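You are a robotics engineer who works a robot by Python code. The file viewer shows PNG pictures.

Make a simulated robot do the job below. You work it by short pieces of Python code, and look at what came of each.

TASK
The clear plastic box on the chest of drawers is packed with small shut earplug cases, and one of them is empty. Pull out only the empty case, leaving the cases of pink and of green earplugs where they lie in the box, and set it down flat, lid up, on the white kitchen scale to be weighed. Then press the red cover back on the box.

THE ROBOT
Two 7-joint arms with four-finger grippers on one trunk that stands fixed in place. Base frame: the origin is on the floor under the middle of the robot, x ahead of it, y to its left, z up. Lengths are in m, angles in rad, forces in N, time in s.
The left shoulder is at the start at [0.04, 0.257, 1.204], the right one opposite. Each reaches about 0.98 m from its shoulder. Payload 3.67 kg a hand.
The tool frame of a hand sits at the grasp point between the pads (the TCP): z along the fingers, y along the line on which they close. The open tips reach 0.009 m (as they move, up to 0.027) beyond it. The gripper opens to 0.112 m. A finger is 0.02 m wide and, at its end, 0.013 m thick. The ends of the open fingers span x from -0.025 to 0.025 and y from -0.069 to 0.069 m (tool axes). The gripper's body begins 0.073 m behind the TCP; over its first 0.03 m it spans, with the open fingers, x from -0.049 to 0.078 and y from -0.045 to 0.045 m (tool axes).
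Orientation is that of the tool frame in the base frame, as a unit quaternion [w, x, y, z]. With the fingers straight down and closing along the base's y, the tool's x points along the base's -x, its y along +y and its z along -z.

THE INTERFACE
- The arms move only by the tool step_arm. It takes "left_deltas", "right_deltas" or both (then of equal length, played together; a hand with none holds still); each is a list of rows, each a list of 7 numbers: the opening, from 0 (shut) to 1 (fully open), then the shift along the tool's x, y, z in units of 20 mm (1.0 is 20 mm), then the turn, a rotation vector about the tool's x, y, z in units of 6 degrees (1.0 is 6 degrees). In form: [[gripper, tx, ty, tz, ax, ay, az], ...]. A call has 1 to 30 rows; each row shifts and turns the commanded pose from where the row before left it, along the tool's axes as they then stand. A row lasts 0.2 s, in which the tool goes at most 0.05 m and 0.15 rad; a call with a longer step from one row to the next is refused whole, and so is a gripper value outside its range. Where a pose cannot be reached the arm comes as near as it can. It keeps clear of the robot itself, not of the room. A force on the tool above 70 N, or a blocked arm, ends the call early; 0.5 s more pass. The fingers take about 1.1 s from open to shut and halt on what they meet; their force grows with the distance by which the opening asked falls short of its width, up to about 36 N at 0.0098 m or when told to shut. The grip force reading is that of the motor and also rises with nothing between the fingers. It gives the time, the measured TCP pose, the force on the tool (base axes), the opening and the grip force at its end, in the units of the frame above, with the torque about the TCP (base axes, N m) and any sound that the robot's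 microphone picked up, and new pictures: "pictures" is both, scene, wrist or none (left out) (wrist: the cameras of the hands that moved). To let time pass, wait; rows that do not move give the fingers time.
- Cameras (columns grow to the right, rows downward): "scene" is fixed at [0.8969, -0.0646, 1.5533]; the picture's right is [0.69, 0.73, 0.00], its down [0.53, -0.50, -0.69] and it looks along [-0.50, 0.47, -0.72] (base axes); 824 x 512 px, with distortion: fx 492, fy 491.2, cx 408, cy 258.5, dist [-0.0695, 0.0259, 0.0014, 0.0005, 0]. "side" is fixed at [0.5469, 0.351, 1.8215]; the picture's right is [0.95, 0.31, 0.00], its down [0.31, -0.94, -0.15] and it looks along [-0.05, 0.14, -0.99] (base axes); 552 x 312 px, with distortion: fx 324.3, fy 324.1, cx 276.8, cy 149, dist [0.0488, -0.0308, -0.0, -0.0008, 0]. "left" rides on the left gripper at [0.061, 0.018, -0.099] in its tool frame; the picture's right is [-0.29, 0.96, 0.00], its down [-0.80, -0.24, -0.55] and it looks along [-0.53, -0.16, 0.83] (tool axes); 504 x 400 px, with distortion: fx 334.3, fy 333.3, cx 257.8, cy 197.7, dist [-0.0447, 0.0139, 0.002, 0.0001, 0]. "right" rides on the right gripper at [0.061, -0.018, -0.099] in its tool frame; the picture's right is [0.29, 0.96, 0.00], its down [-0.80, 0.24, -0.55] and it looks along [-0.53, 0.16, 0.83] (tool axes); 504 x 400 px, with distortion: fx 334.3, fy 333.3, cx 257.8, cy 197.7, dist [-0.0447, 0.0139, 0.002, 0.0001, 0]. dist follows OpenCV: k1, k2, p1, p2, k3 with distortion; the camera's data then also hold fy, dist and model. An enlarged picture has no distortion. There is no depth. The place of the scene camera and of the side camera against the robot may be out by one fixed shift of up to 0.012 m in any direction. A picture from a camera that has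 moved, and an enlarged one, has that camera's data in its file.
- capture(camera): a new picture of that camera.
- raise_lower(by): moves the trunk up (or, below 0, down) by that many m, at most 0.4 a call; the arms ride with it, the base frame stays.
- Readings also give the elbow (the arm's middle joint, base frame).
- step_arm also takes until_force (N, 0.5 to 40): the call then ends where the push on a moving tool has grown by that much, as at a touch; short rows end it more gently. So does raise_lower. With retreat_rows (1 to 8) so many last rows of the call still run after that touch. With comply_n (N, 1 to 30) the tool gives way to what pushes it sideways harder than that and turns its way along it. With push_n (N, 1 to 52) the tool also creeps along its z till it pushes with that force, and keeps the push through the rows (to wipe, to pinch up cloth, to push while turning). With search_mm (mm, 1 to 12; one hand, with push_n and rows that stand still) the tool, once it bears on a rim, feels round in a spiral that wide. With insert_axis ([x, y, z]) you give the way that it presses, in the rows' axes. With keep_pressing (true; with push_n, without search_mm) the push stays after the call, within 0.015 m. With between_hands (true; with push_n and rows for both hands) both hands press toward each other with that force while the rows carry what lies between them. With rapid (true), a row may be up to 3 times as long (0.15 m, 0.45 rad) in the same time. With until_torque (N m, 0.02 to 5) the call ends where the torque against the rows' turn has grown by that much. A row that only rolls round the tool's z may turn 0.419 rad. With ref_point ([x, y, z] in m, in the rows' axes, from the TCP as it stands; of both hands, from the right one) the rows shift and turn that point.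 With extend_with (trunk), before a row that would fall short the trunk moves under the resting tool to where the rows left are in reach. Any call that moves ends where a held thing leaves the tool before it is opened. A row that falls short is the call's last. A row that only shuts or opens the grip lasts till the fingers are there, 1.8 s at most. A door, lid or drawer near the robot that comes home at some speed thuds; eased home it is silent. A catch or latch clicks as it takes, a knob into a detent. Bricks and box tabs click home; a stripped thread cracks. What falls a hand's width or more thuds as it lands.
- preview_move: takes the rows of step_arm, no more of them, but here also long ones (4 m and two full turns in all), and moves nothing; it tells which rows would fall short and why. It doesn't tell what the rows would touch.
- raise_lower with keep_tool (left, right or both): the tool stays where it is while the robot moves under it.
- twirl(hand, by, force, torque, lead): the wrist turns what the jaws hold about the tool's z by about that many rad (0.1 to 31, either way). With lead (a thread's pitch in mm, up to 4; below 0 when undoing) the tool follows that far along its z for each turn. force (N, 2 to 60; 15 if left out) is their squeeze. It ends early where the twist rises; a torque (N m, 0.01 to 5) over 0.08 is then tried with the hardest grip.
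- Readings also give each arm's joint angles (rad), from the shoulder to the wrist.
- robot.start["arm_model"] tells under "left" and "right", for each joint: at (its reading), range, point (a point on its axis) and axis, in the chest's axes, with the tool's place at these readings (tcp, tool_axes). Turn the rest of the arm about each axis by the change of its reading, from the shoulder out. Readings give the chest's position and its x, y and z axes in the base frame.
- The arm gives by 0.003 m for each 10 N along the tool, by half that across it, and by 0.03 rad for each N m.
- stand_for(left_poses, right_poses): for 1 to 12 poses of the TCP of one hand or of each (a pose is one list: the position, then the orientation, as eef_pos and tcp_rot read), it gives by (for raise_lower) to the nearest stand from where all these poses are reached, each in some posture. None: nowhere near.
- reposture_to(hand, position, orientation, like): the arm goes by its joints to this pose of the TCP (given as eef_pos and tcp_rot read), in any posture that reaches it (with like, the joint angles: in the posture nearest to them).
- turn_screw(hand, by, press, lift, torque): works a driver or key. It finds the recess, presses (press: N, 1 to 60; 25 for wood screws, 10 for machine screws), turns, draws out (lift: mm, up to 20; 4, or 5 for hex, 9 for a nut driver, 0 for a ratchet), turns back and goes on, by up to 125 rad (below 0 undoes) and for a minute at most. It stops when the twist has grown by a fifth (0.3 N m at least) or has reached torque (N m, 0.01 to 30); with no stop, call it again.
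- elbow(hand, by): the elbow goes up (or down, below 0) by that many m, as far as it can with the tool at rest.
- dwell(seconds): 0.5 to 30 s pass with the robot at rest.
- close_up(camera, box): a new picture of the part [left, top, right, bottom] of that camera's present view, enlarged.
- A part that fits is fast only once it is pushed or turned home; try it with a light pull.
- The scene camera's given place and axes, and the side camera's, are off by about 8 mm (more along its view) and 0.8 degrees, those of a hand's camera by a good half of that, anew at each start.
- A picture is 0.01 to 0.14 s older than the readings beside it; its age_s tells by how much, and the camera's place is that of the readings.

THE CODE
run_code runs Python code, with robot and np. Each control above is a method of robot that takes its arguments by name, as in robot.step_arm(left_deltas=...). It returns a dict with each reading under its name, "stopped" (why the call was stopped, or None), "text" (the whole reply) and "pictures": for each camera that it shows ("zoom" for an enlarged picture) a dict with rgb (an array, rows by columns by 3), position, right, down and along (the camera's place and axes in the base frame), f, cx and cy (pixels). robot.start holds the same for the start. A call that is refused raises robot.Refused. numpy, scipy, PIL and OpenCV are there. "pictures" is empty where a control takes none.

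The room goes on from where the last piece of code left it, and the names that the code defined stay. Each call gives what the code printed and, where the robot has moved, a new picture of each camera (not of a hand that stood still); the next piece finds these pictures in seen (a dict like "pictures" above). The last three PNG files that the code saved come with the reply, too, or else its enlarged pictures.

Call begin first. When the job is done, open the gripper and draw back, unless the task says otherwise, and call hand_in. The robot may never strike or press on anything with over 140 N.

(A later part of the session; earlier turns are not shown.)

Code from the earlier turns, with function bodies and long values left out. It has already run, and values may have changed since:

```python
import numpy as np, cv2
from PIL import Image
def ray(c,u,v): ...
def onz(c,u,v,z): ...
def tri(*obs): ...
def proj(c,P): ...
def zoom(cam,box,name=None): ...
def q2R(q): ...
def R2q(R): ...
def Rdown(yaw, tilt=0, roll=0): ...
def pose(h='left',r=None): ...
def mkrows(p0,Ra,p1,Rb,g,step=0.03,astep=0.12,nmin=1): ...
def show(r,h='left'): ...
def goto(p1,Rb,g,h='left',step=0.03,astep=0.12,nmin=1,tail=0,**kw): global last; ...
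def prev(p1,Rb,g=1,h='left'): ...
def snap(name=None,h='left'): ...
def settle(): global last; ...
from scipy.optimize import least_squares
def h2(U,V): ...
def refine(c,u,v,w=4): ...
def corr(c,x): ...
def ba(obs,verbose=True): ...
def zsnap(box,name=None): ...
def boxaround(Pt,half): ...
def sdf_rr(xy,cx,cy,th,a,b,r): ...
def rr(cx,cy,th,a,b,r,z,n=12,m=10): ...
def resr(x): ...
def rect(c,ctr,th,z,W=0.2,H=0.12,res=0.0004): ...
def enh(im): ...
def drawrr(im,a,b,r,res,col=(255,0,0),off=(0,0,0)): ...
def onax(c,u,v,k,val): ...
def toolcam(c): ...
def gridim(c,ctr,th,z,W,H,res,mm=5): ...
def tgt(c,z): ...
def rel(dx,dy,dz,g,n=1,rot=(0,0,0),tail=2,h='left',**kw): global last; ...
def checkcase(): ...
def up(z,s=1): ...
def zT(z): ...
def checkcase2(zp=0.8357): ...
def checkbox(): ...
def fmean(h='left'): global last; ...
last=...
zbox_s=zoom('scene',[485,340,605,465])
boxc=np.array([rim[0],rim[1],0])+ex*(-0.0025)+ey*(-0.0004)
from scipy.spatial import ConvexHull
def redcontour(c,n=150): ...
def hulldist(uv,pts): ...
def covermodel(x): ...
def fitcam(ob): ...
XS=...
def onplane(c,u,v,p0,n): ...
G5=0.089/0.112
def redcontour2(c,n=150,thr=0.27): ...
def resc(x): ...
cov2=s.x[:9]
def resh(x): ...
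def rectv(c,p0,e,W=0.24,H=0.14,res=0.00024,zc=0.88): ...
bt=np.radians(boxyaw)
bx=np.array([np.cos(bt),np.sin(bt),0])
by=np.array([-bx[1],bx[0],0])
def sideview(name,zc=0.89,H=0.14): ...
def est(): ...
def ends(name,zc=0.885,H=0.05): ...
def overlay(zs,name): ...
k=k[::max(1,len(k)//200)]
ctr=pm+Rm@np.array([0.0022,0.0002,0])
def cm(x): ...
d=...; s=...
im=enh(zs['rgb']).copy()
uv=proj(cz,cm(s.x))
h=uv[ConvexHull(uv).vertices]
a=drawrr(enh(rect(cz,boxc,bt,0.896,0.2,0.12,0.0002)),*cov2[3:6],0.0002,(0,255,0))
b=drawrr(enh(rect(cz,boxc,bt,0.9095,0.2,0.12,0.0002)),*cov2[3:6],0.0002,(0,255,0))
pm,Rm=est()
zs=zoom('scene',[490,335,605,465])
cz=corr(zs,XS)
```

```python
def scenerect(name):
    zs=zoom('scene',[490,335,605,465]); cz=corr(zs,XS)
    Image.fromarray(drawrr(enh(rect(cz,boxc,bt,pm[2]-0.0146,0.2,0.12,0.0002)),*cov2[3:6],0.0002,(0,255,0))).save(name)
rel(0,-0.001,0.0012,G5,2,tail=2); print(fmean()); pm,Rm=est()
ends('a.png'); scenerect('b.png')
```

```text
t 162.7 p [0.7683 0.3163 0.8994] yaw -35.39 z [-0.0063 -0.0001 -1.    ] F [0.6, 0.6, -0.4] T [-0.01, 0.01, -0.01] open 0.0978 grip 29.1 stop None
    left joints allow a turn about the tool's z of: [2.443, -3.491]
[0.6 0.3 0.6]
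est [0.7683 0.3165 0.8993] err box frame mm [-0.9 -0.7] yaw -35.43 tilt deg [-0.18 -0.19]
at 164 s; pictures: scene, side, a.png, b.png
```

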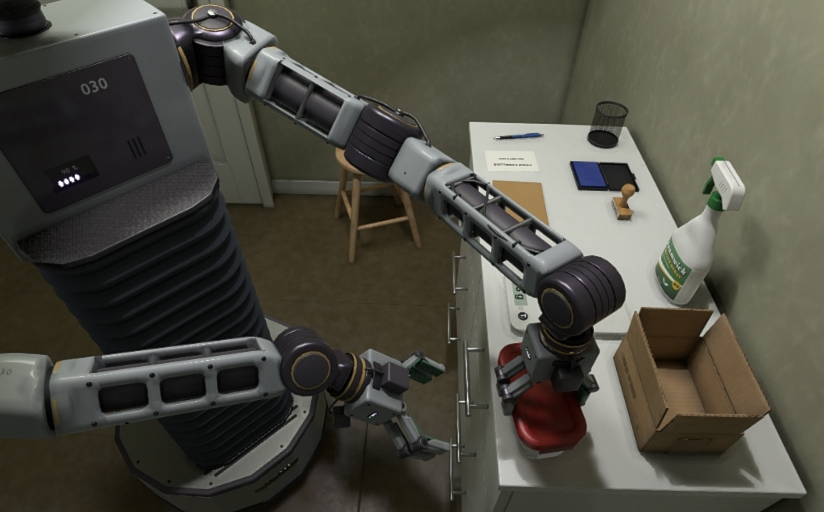

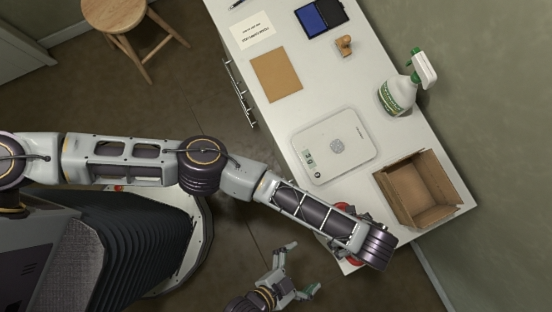

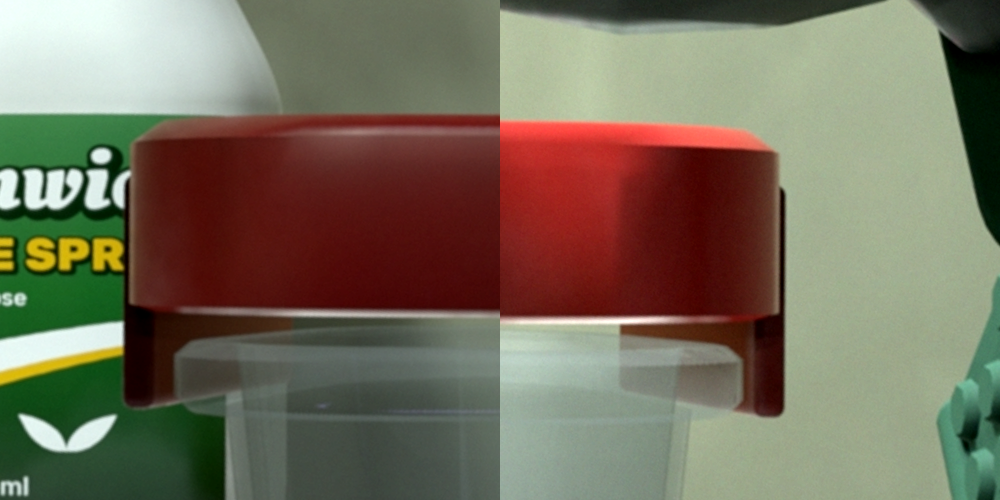

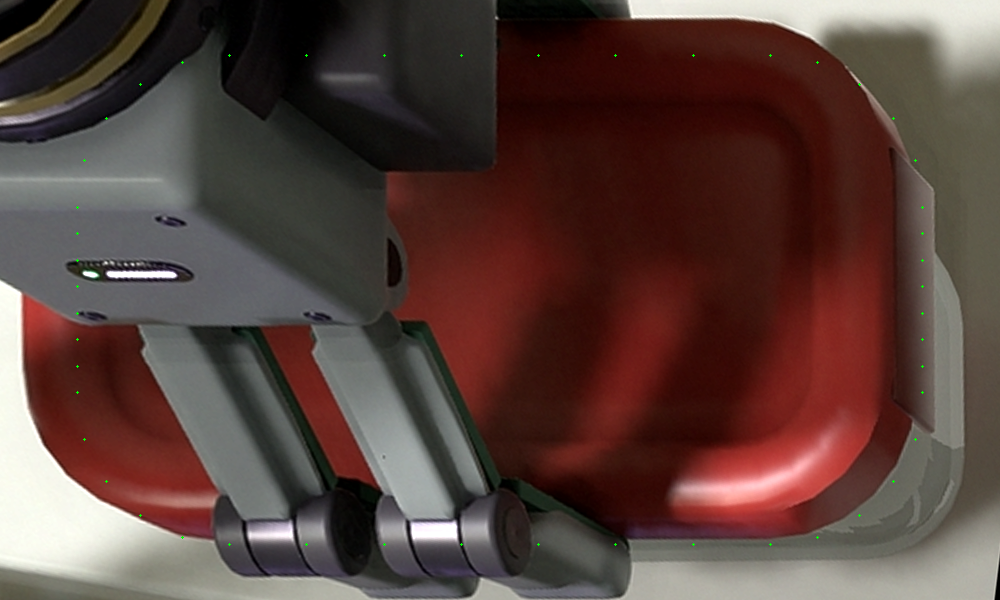

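```python
rel(0,0,0.02,G5,25,tail=0,until_force=5); print(fmean(),last['left_torque']); pm,Rm=est()
ends('a.png'); scenerect('b.png')
```

```text
t 166.0 p [0.768  0.3168 0.895 ] yaw -35.38 z [ 0.0038 -0.0012 -1.    ] F [0.3, 0.3, -0.4] T [0.03, 0.0, -0.04] open 0.0978 grip 29.0 stop stopped in row 10 (left hand): the force on the tool changed by as much as was asked; the commanded pose now lies on the row's line, as far along as the tool got
    left joints allow a turn about the tool's z of: [2.443, -3.491]
    stopped in row 10 (left hand): the force on the tool changed by as much as was asked; the commanded pose now lies on the row's line, as far along as the tool got
[-0.3 -0.6  0. ] [0.01, -0.01, -0.02]
est [0.7678 0.3168 0.8937] err box frame mm [-1.5 -0.8] yaw -35.56 tilt deg [-0.19  0.05]
at 167 s; pictures: scene, left, side, a.png, b.png
```

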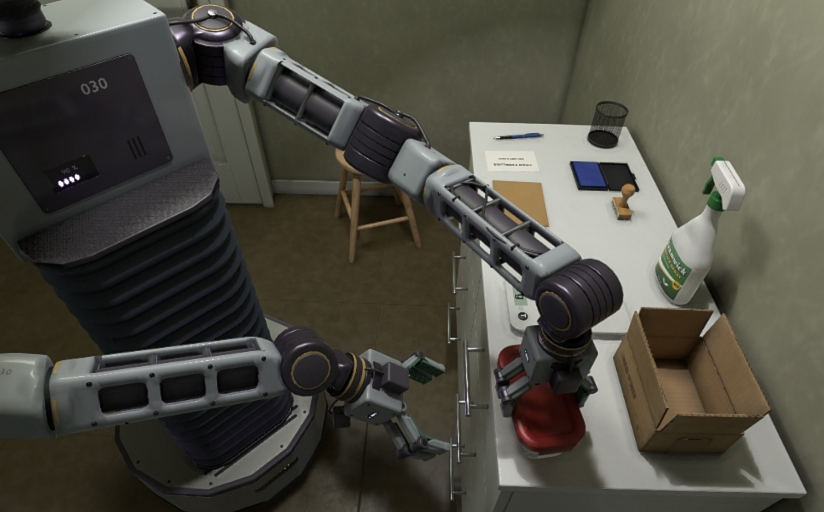

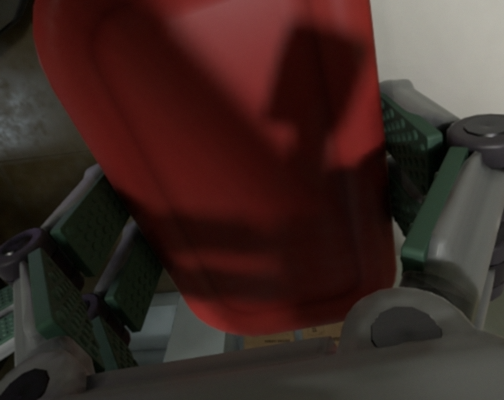

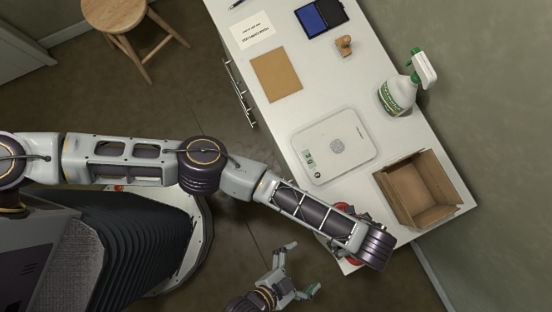

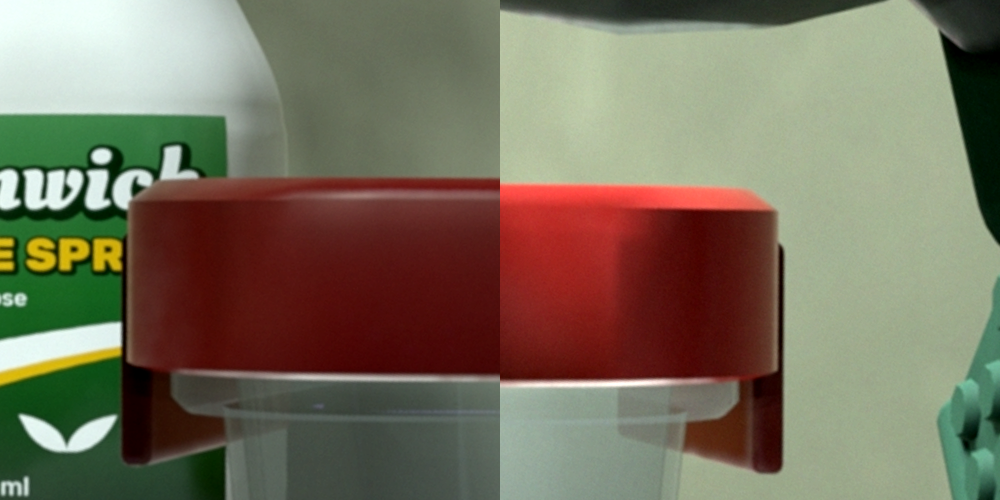

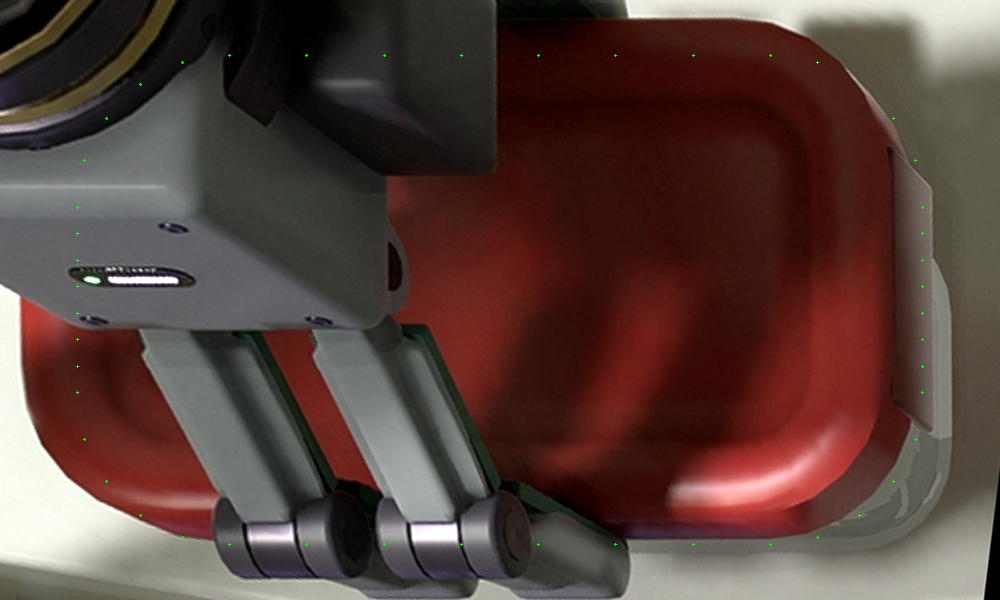

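```python
G6=0.082/0.112
rel(0,0,0,G6,1,tail=1)
for F in (10,20):
    rel(0,0,0,G6,6,tail=0,push_n=F); pm,Rm=est()
ends('a.png'); scenerect('b.png')
```

```text
t 167.3 p [0.7675 0.3163 0.8949] yaw -35.53 z [-0.0026  0.005  -1.    ] F [0.3, -0.1, 0.1] T [-0.01, 0.03, 0.02] open 0.0978 grip 29.3 stop None
    left joints allow a turn about the tool's z of: [2.443, -3.491]
t 168.7 p [0.7676 0.3163 0.8865] yaw -35.53 z [-0.005  -0.0026 -1.    ] F [-0.3, -1.5, 9.4] T [-0.03, 0.17, 0.05] open 0.0978 grip 29.1 stop None
    left joints allow a turn about the tool's z of: [2.443, -3.491]
    heard: snap
est [0.7683 0.3161 0.886 ] err box frame mm [-0.7 -1.1] yaw -35.53 tilt deg [-0.11 -0.3 ]
t 170.1 p [0.7676 0.3163 0.8864] yaw -35.53 z [-0.005  -0.0026 -1.    ] F [-1.6, -0.6, 19.3] T [-0.01, 0.32, 0.01] open 0.0978 grip 29.0 stop None
    left joints allow a turn about the tool's z of: [2.443, -3.491]
est [0.7683 0.3161 0.8859] err box frame mm [-0.7 -1.1] yaw -35.53 tilt deg [-0.1  -0.29]
at 170 s; pictures: scene, left, side, a.png, b.png
```

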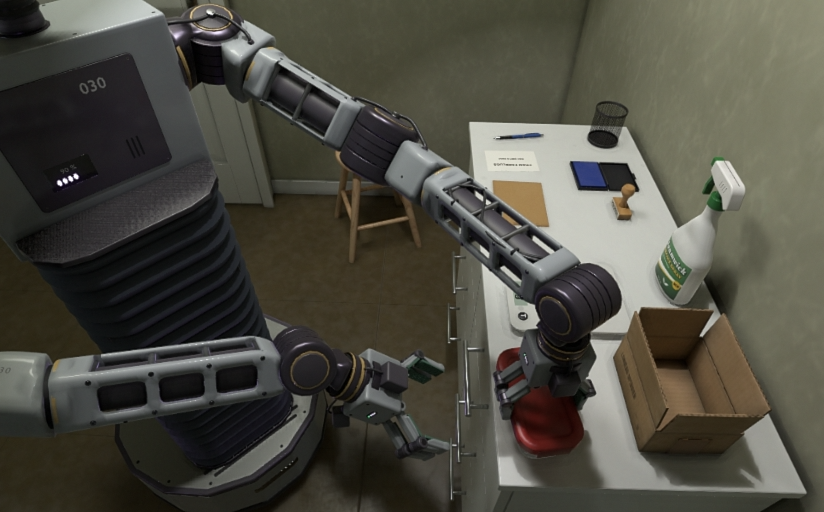

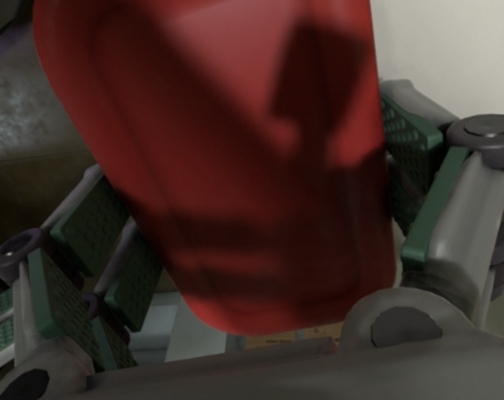

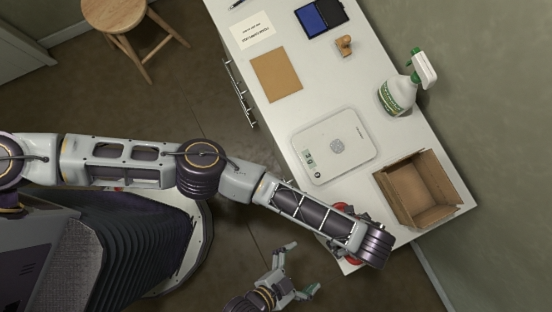

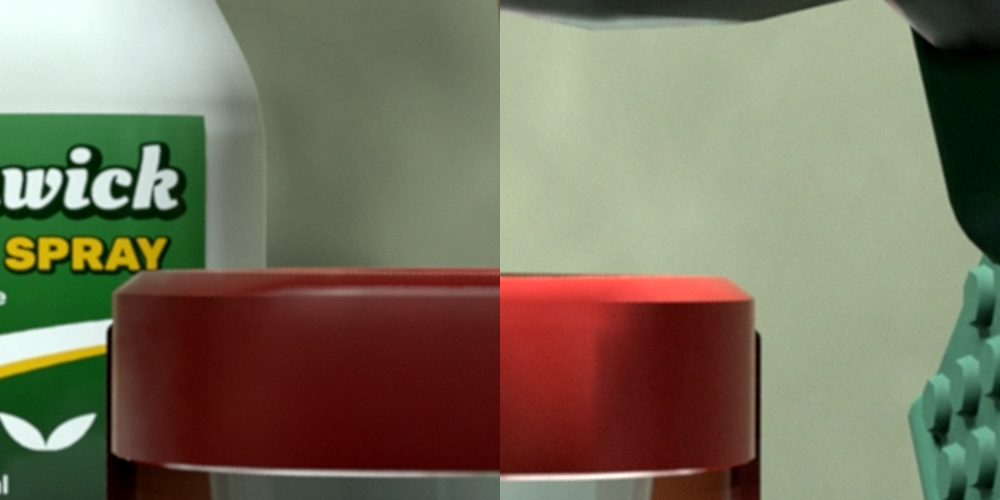

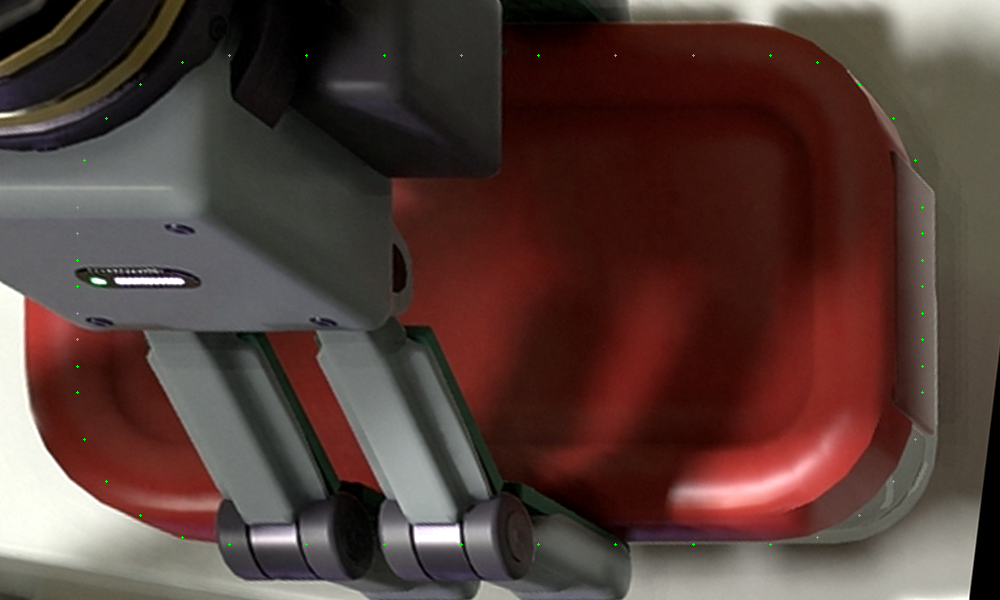

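```python
rel(0,0,0,G6,6,tail=0,push_n=30); pm,Rm=est()
print(fmean())
for i in range(12):
    f=np.array(last['left_wrist_force'])
    if f[2]<1.5: break
    dz=min(0.004,max(0.0006,f[2]*0.00022))
    last=robot.step_arm(left_deltas=[[G6,0,0,-dz/0.02/2,0,0,0]]*2); print(i,fmean(),pose()[0])
pm,Rm=est()
za=sideview('a.png',0.86,0.10)
rel(0,0,-0.003,G6,5,tail=1); print(fmean()); pm,Rm=est()
zb=sideview('b.png',0.86,0.10)
```

```text
t 171.7 p [0.7685 0.3163 0.879 ] yaw -35.53 z [ 0.0026 -0.005  -1.    ] F [-3.3, 0.5, 24.8] T [0.03, 0.08, 0.07] open 0.0971 grip 29.4 stop None
    left joints allow a turn about the tool's z of: [2.443, -3.491]
est [0.7697 0.3162 0.8789] err box frame mm [ 0.4 -0.2] yaw -35.46 tilt deg [ 0.27 -0.14]
[ 0.6  0.7 24. ]
0 [ 1.2  0.3 13.8] [0.7688 0.3164 0.8788]
1 [ 3.4  0.  11.4] [0.7687 0.3164 0.8788]
2 [ 1.3 -0.4  6.2] [0.7683 0.3164 0.8788]
3 [0.8 0.3 7. ] [0.7682 0.3165 0.8788]
4 [ 1.1 -0.8  2.5] [0.768  0.3175 0.8786]
5 [ 0.4 -1.5  2.7] [0.7678 0.3178 0.879 ]
6 [0.3 1.4 1.4] [0.7676 0.3175 0.8792]
est [0.7676 0.3165 0.8792] err box frame mm [-1.4 -1.1] yaw -35.40 tilt deg [-0.04 -0.02]
t 183.8 p [0.7668 0.3159 0.8823] yaw -35.38 z [-0.0013  0.0025 -1.    ] F [0.0, 0.6, -1.0] T [0.0, 0.02, 0.02] open 0.0971 grip 34.3 stop None
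    left joints allow a turn about the tool's z of: [2.443, -3.491]
[ 0.7 -0.2 -0.9]
est [0.7679 0.3166 0.8823] err box frame mm [-1.2 -0.9] yaw -35.39 tilt deg [-0.25  0.02]
at 185 s; pictures: scene, left, side, a.png, b.png
```

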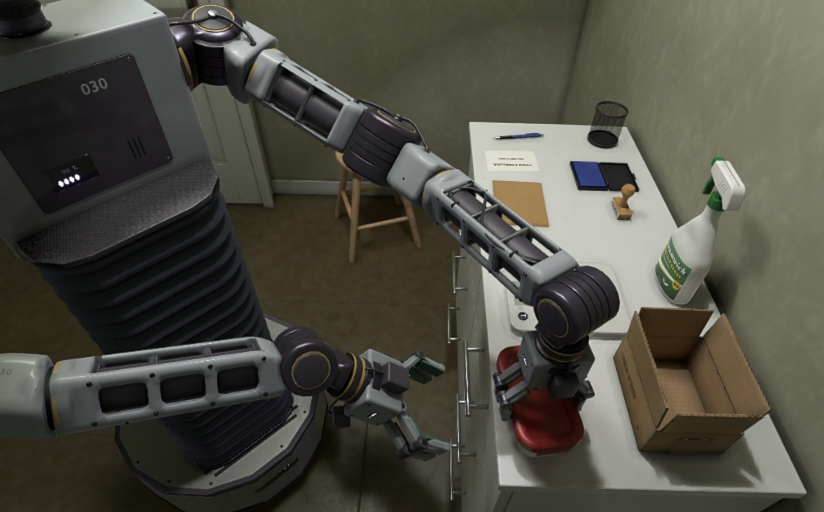

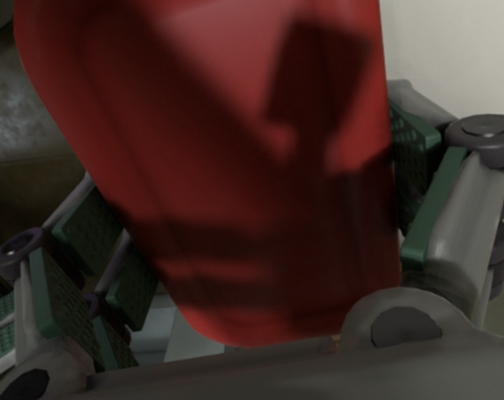

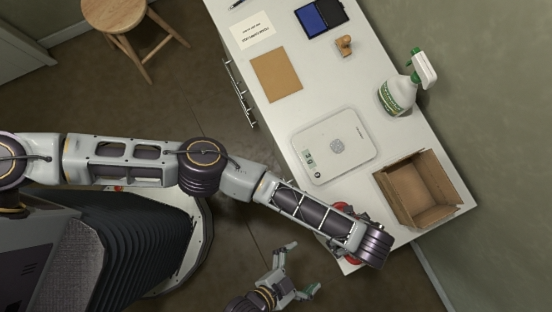

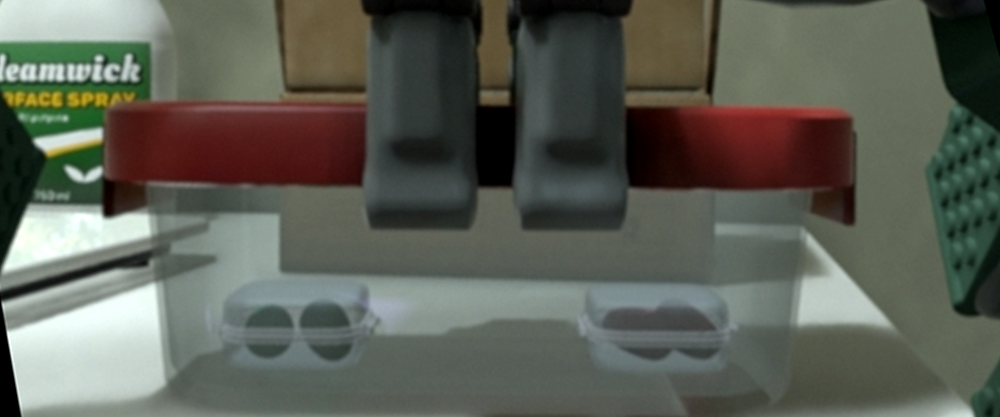

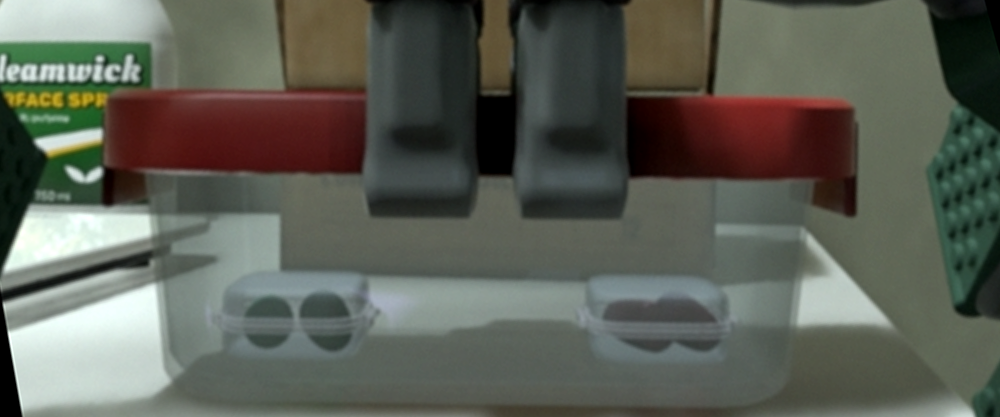

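```python
rel(0,0,0.006,G6,12,tail=0,until_force=2.5); print(fmean()); pm,Rm=est()
za=sideview('a.png',0.86,0.10)
```

```text
t 186.6 p [0.7655 0.3177 0.8802] yaw -35.53 z [-0.0019  0.0006 -1.    ] F [-0.9, 0.8, 1.5] T [-0.02, -0.08, 0.0] open 0.0971 grip 34.5 stop stopped in row 7 (left hand): the force on the tool changed by as much as was asked; the commanded pose now lies on the row's line, as far along as the tool got
    left joints allow a turn about the tool's z of: [2.443, -3.491]
    stopped in row 7 (left hand): the force on the tool changed by as much as was asked; the commanded pose now lies on the row's line, as far along as the tool got
[ 0.6 -0.8  1.1]
est [0.7665 0.3173 0.8791] err box frame mm [-2.9 -1.1] yaw -35.42 tilt deg [-0.1  -0.02]
at 187 s; pictures: scene, side, a.png
```

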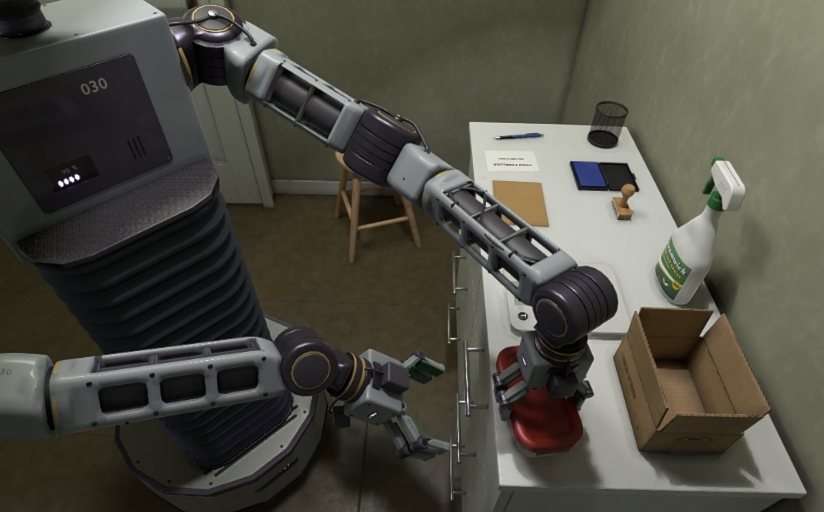

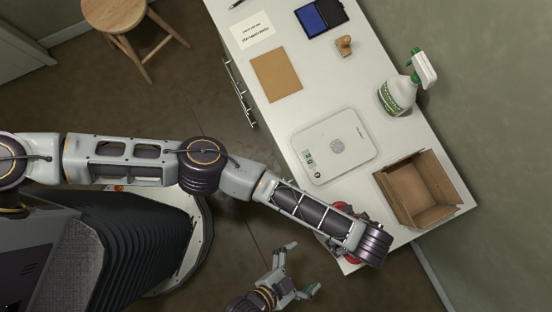

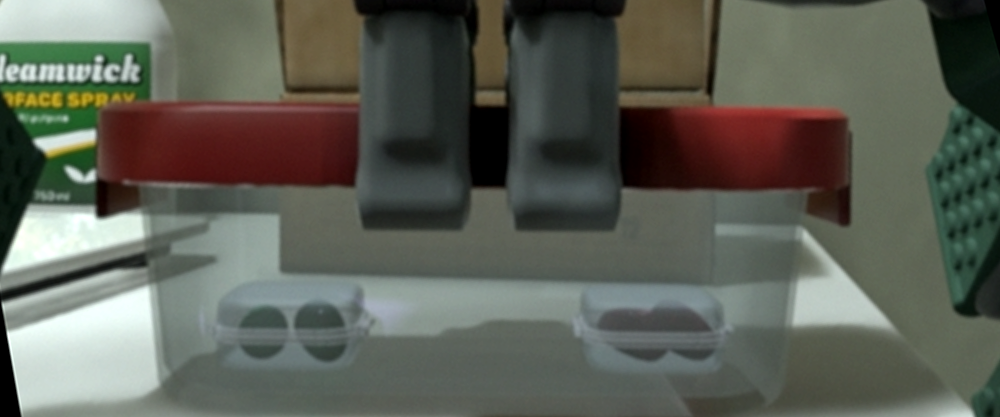

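```python
rel(0,0,0,1,1,tail=3)
rel(0,0,-0.04,1,8,tail=0)
rel(0,0,-0.07,1,4,tail=2); settle()
za=sideview('a.png',0.86,0.10); ends('b.png',0.875,0.05)
zs=zoom('scene',[480,335,620,475],'c.png')
```

```text
t 188.6 p [0.7642 0.3173 0.8799] yaw -35.38 z [-0.0025 -0.0013 -1.    ] F [0.6, -0.9, 0.2] T [-0.04, -0.01, 0.01] open 0.1122 grip 0.1 stop None
    left joints allow a turn about the tool's z of: [2.443, -3.491]
t 190.5 p [0.7673 0.3172 0.9212] yaw -35.38 z [-0.0025 -0.0013 -1.    ] F [0.5, -0.1, -0.1] T [-0.01, -0.01, 0.01] open 0.1122 grip 0.1 stop None
    left joints allow a turn about the tool's z of: [2.618, -3.491]
t 191.9 p [0.7685 0.3166 0.9903] yaw -35.38 z [-0.0025 -0.0013 -1.    ] F [1.0, 0.5, -0.3] T [-0.01, -0.02, 0.01] open 0.1122 grip 0.1 stop None
    left joints allow a turn about the tool's z of: [2.618, -3.491]
at 192 s; pictures: scene, left, side, a.png, b.png, c.png
```

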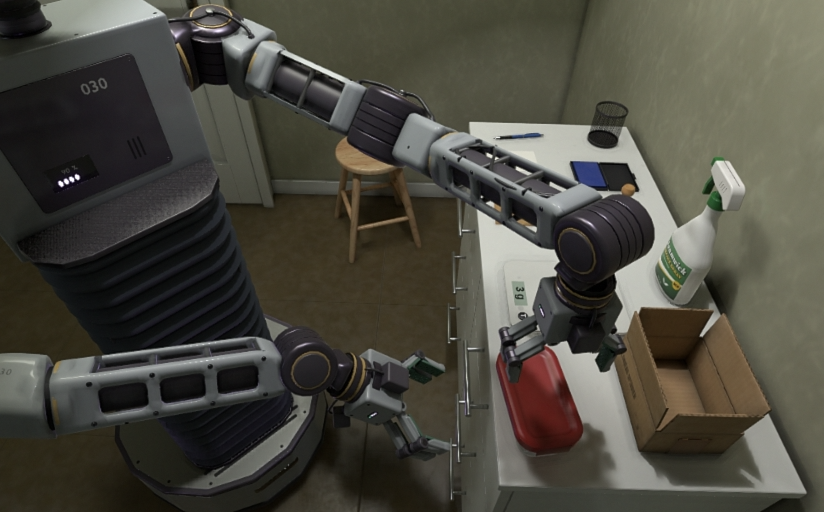

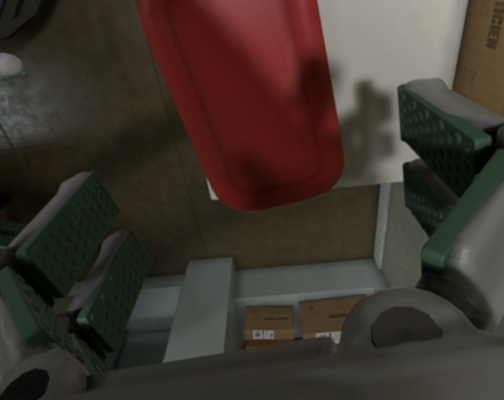

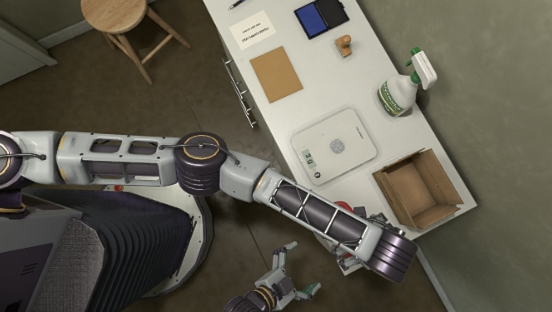

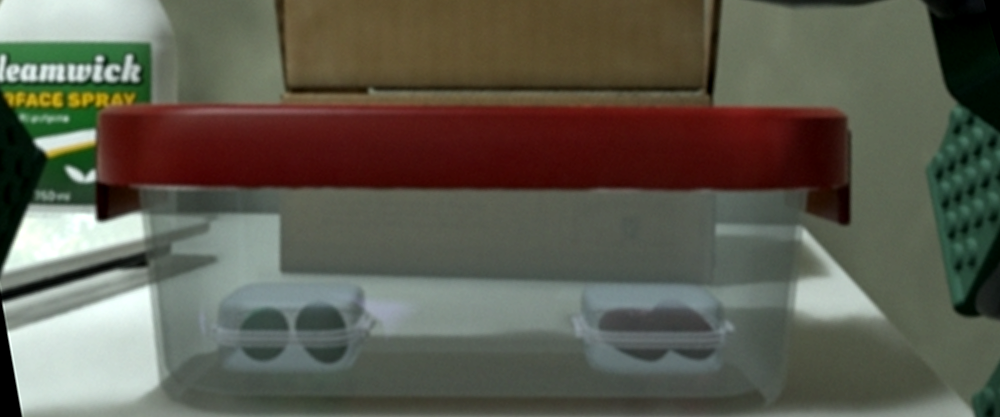

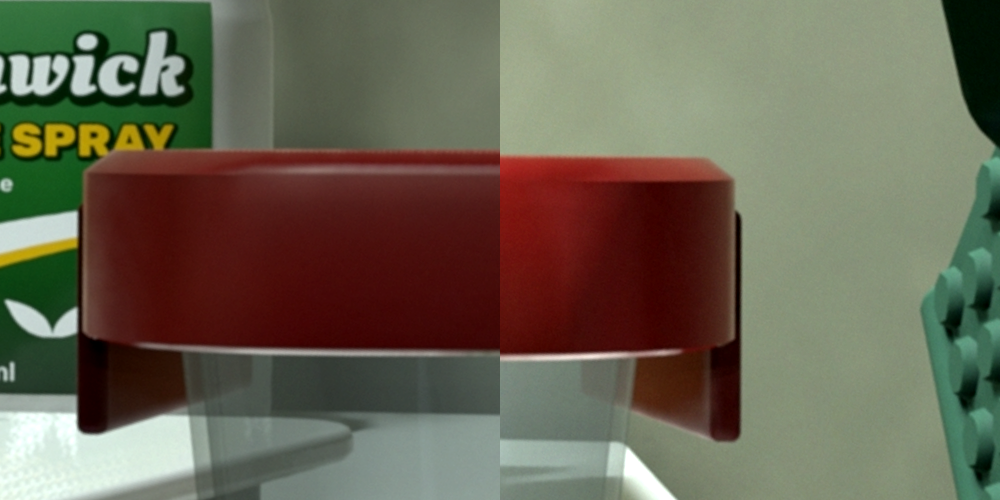

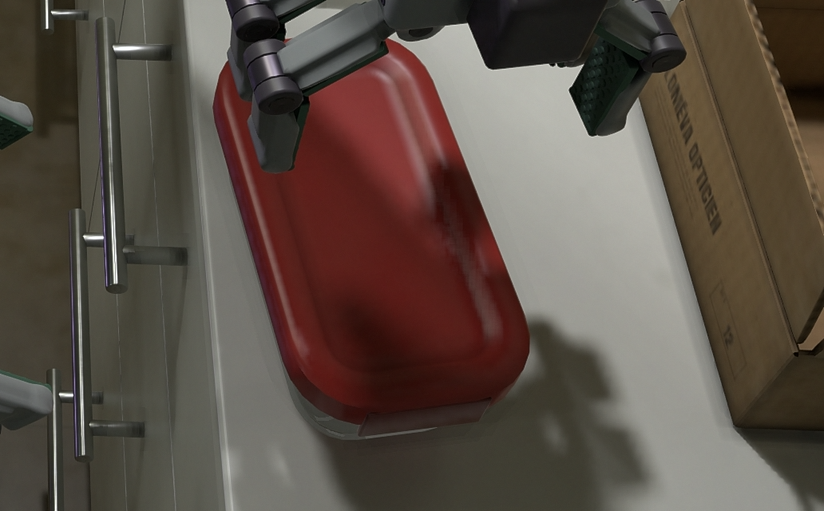

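```python
G7=0.03/0.112
rel(0.003,0,0,G7,1,tail=3)
rel(0,0,0.068,G7,7,tail=1)
rel(0,0,0.02,G7,14,tail=0,until_force=3); print(fmean()); pm,Rm=est()
if last['left_eef_pos'][2]>0.9:
    rel(0,0,0,G7,5,tail=0,push_n=10); est()
    rel(0,0,0,G7,8,tail=0,push_n=35); est()
    ends('a.png',0.875,0.05)
    rel(0,0,-0.02,G7,8,tail=0)
rel(0,0,-0.07,G7,4,tail=1); settle()
ends('b.png',0.875,0.05); za=sideview('c.png',0.86,0.10)
```

```text
t 193.3 p [0.7668 0.3174 0.9905] yaw -35.39 z [-0.0069 -0.002  -1.    ] F [-0.4, 0.3, 1.3] T [0.01, -0.01, -0.03] open 0.0305 grip 0.7 stop None
    left joints allow a turn about the tool's z of: [2.618, -3.491]
t 195.1 p [0.7622 0.3176 0.9197] yaw -35.39 z [-0.0069 -0.002  -1.    ] F [0.6, -0.1, -0.2] T [0.0, -0.01, -0.03] open 0.0298 grip 0.1 stop None
    left joints allow a turn about the tool's z of: [2.618, -3.491]
t 197.7 p [0.765  0.3186 0.9109] yaw -35.38 z [-0.0044 -0.0007 -1.    ] F [0.9, 0.1, 0.7] T [0.0, -0.05, -0.02] open 0.0298 grip 0.0 stop stopped in row 10 (left hand): the force on the tool changed by as much as was asked; the commanded pose now lies on the row's line, as far along as the tool got
    left joints allow a turn about the tool's z of: [2.618, -3.491]
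    stopped in row 10 (left hand): the force on the tool changed by as much as was asked; the commanded pose now lies on the row's line, as far along as the tool got
[ 0.1 -1.2  0.4]
est [0.7657 0.3188 0.912 ] err box frame mm [-4.3 -0.3] yaw -35.44 tilt deg [-0.15 -0.13]
t 199.7 p [0.765  0.3187 0.9106] yaw -35.53 z [-0.0006 -0.0019 -1.    ] F [-2.7, 0.0, 8.6] T [0.04, 0.01, 0.02] open 0.0298 grip 0.1 stop None
    left joints allow a turn about the tool's z of: [2.618, -3.491]
est [0.7655 0.3186 0.9108] err box frame mm [-4.3 -0.6] yaw -35.53 tilt deg [ 0.01 -0.09]
t 201.5 p [0.7641 0.318  0.9107] yaw -35.38 z [ 0.0025  0.0013 -1.    ] F [-5.3, 3.6, 35.5] T [0.13, 0.19, -0.04] open 0.0308 grip 1.7 stop None
    left joints allow a turn about the tool's z of: [2.618, -3.665]
est [0.7652 0.3188 0.9099] err box frame mm [-4.7 -0.6] yaw -35.46 tilt deg [0.02 0.16]
t 203.4 p [0.7651 0.3202 0.91  ] yaw -35.53 z [-0.0006 -0.0019 -1.    ] F [0.0, -1.3, 4.0] T [0.0, -0.04, -0.01] open 0.0301 grip 0.1 stop None
    left joints allow a turn about the tool's z of: [2.618, -3.665]
t 204.7 p [0.7637 0.3196 0.9817] yaw -35.53 z [-0.0031 -0.0032 -1.    ] F [0.7, 0.4, -0.5] T [0.01, -0.03, 0.02] open 0.0301 grip 0.0 stop None
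    left joints allow a turn about the tool's z of: [2.618, -3.665]
at 205 s; pictures: scene, left, side, a.png, b.png, c.png
```

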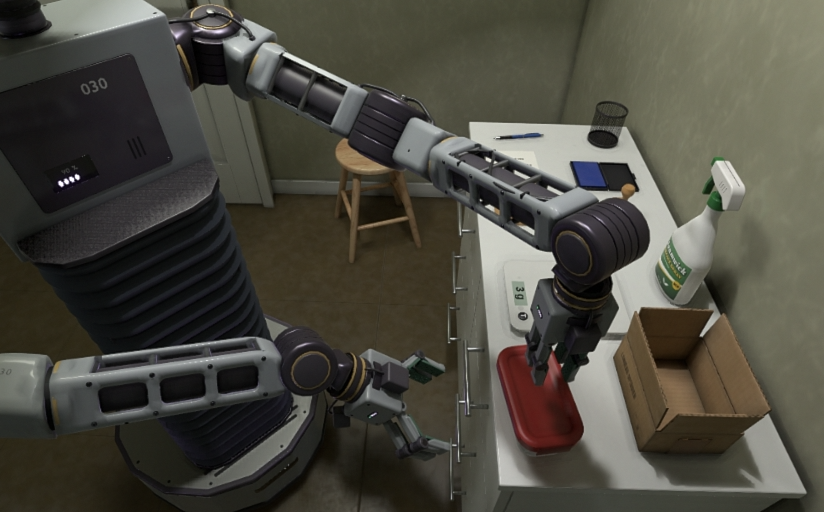

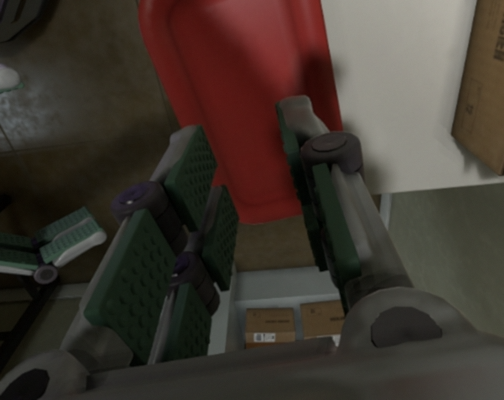

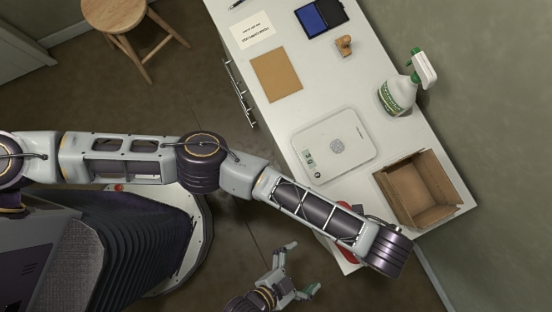

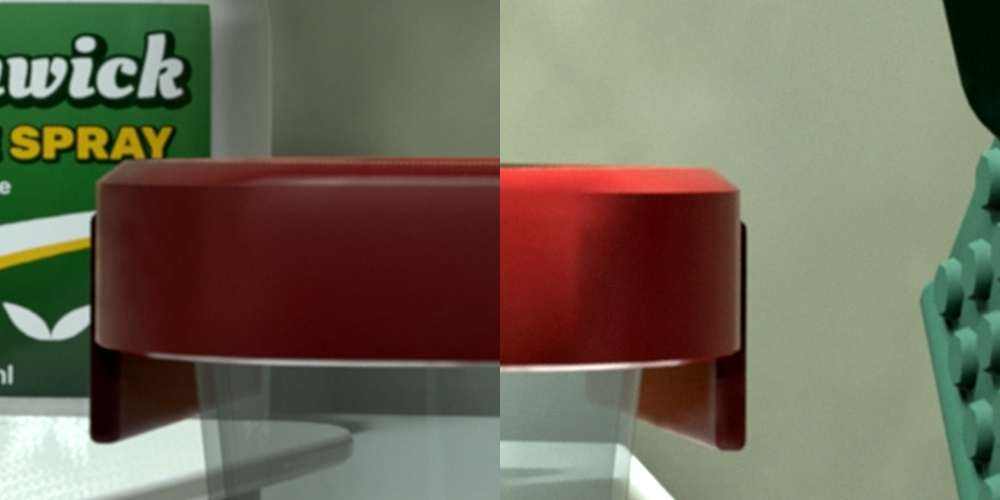

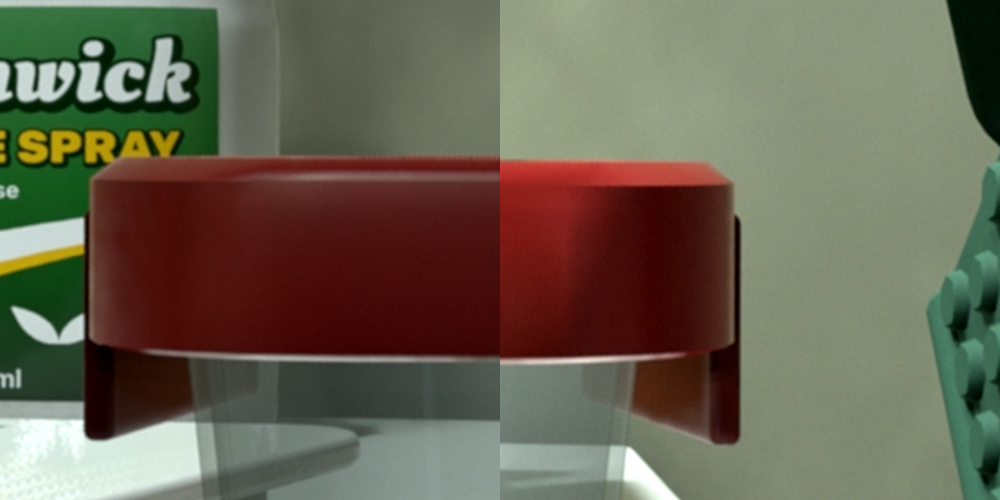

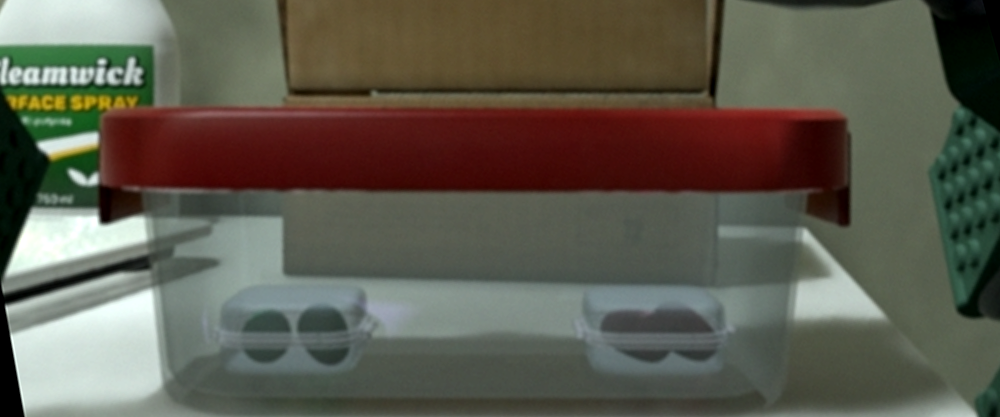

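```python
p,R=pose('right'); goto(p-by*0.06+[0,0,0.06],R,1,h='right')
goto([0.43,0.0245,1.11],Rdown(0),1,h='right',tail=1)
goto([0.70,0.37,1.05],Rdown(-30),1)
goto([0.43,0.55,1.10],Rdown(0),1,tail=2); settle()
zoom('scene',[480,245,680,475],'a.png'); zoom('scene',[505,265,605,325],'b.png'); zoom('side',[270,95,420,280],'c.png')
```

```text
t 206.3 p [0.6314 0.1382 0.9256] yaw 47.70 z [ 0.5093  0.5694 -0.6452] F [0.6, 0.8, -0.8] T [0.02, 0.0, 0.04] open 0.1119 grip 0.1 stop None
    right joints allow a turn about the tool's z of: [4.538, -1.92]
t 208.8 p [0.4333 0.0291 1.1097] yaw 0.23 z [ 0.002  0.    -1.   ] F [0.4, 0.3, 0.9] T [-0.01, -0.02, -0.01] open 0.1119 grip 0.1 stop None
    right joints allow a turn about the tool's z of: [5.585, -1.222]
t 210.0 p [0.6996 0.3688 1.0501] yaw -29.80 z [ 0.0045  0.0092 -0.9999] F [-0.2, -0.1, -0.6] T [-0.01, 0.01, -0.02] open 0.1112 grip 0.1 stop None
    left joints allow a turn about the tool's z of: [2.793, -3.142]
t 212.9 p [0.4292 0.5536 1.0989] yaw -0.00 z [ 0.    -0.004 -1.   ] F [-0.3, 1.2, 0.4] T [0.02, -0.01, 0.0] open 0.1112 grip 0.1 stop None
    left joints allow a turn about the tool's z of: [3.142, -2.793]
at 213 s; pictures: scene, right, left, side, a.png, b.png, c.png
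```

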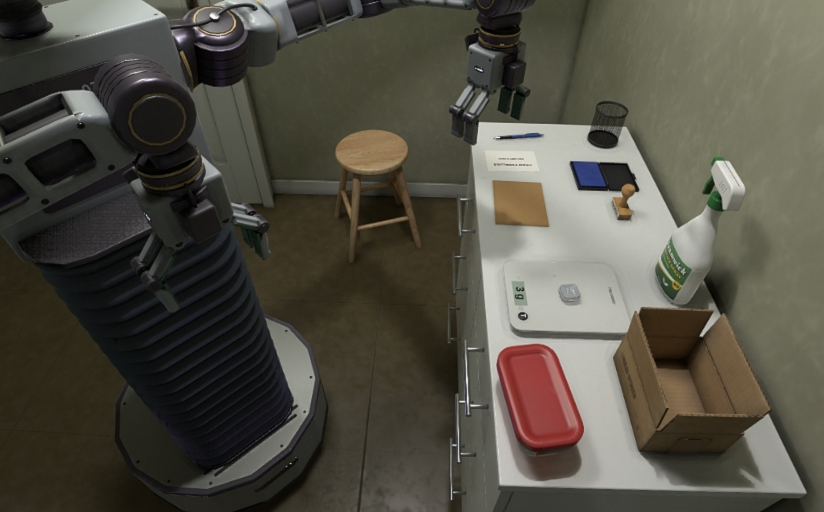

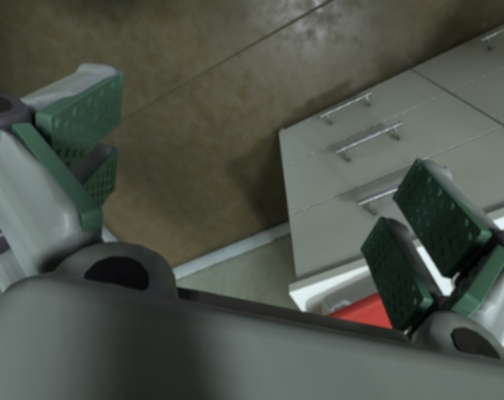

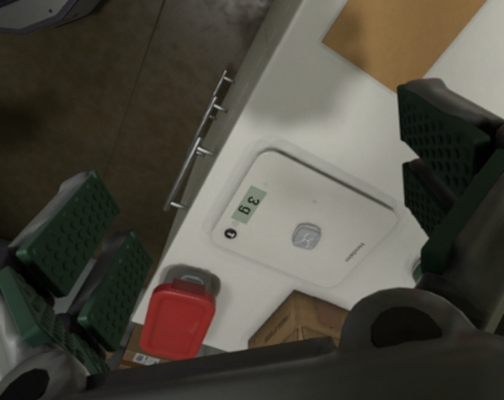

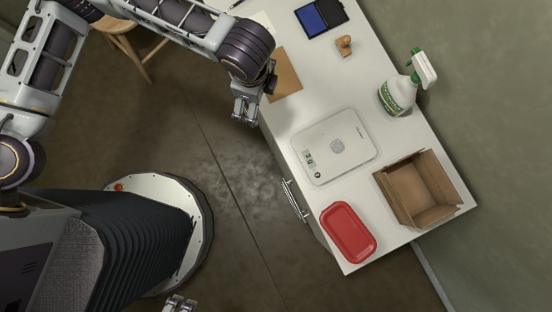

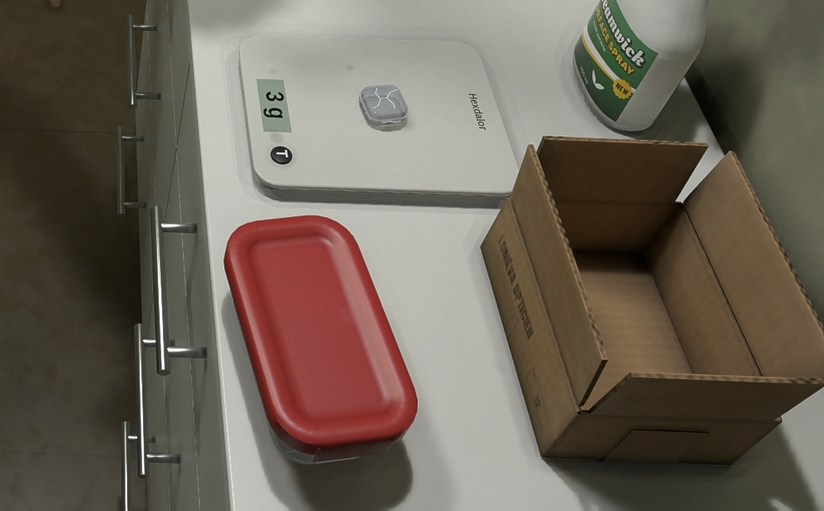

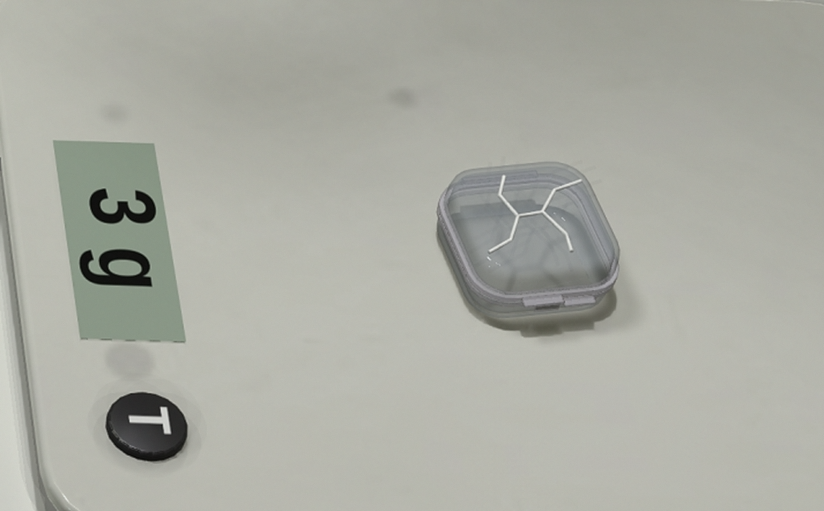

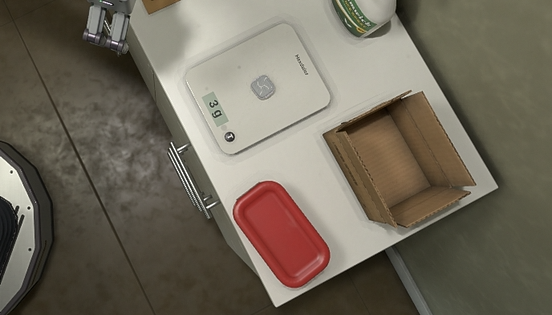

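Request:
hand_in()

```text
Handed in.
```

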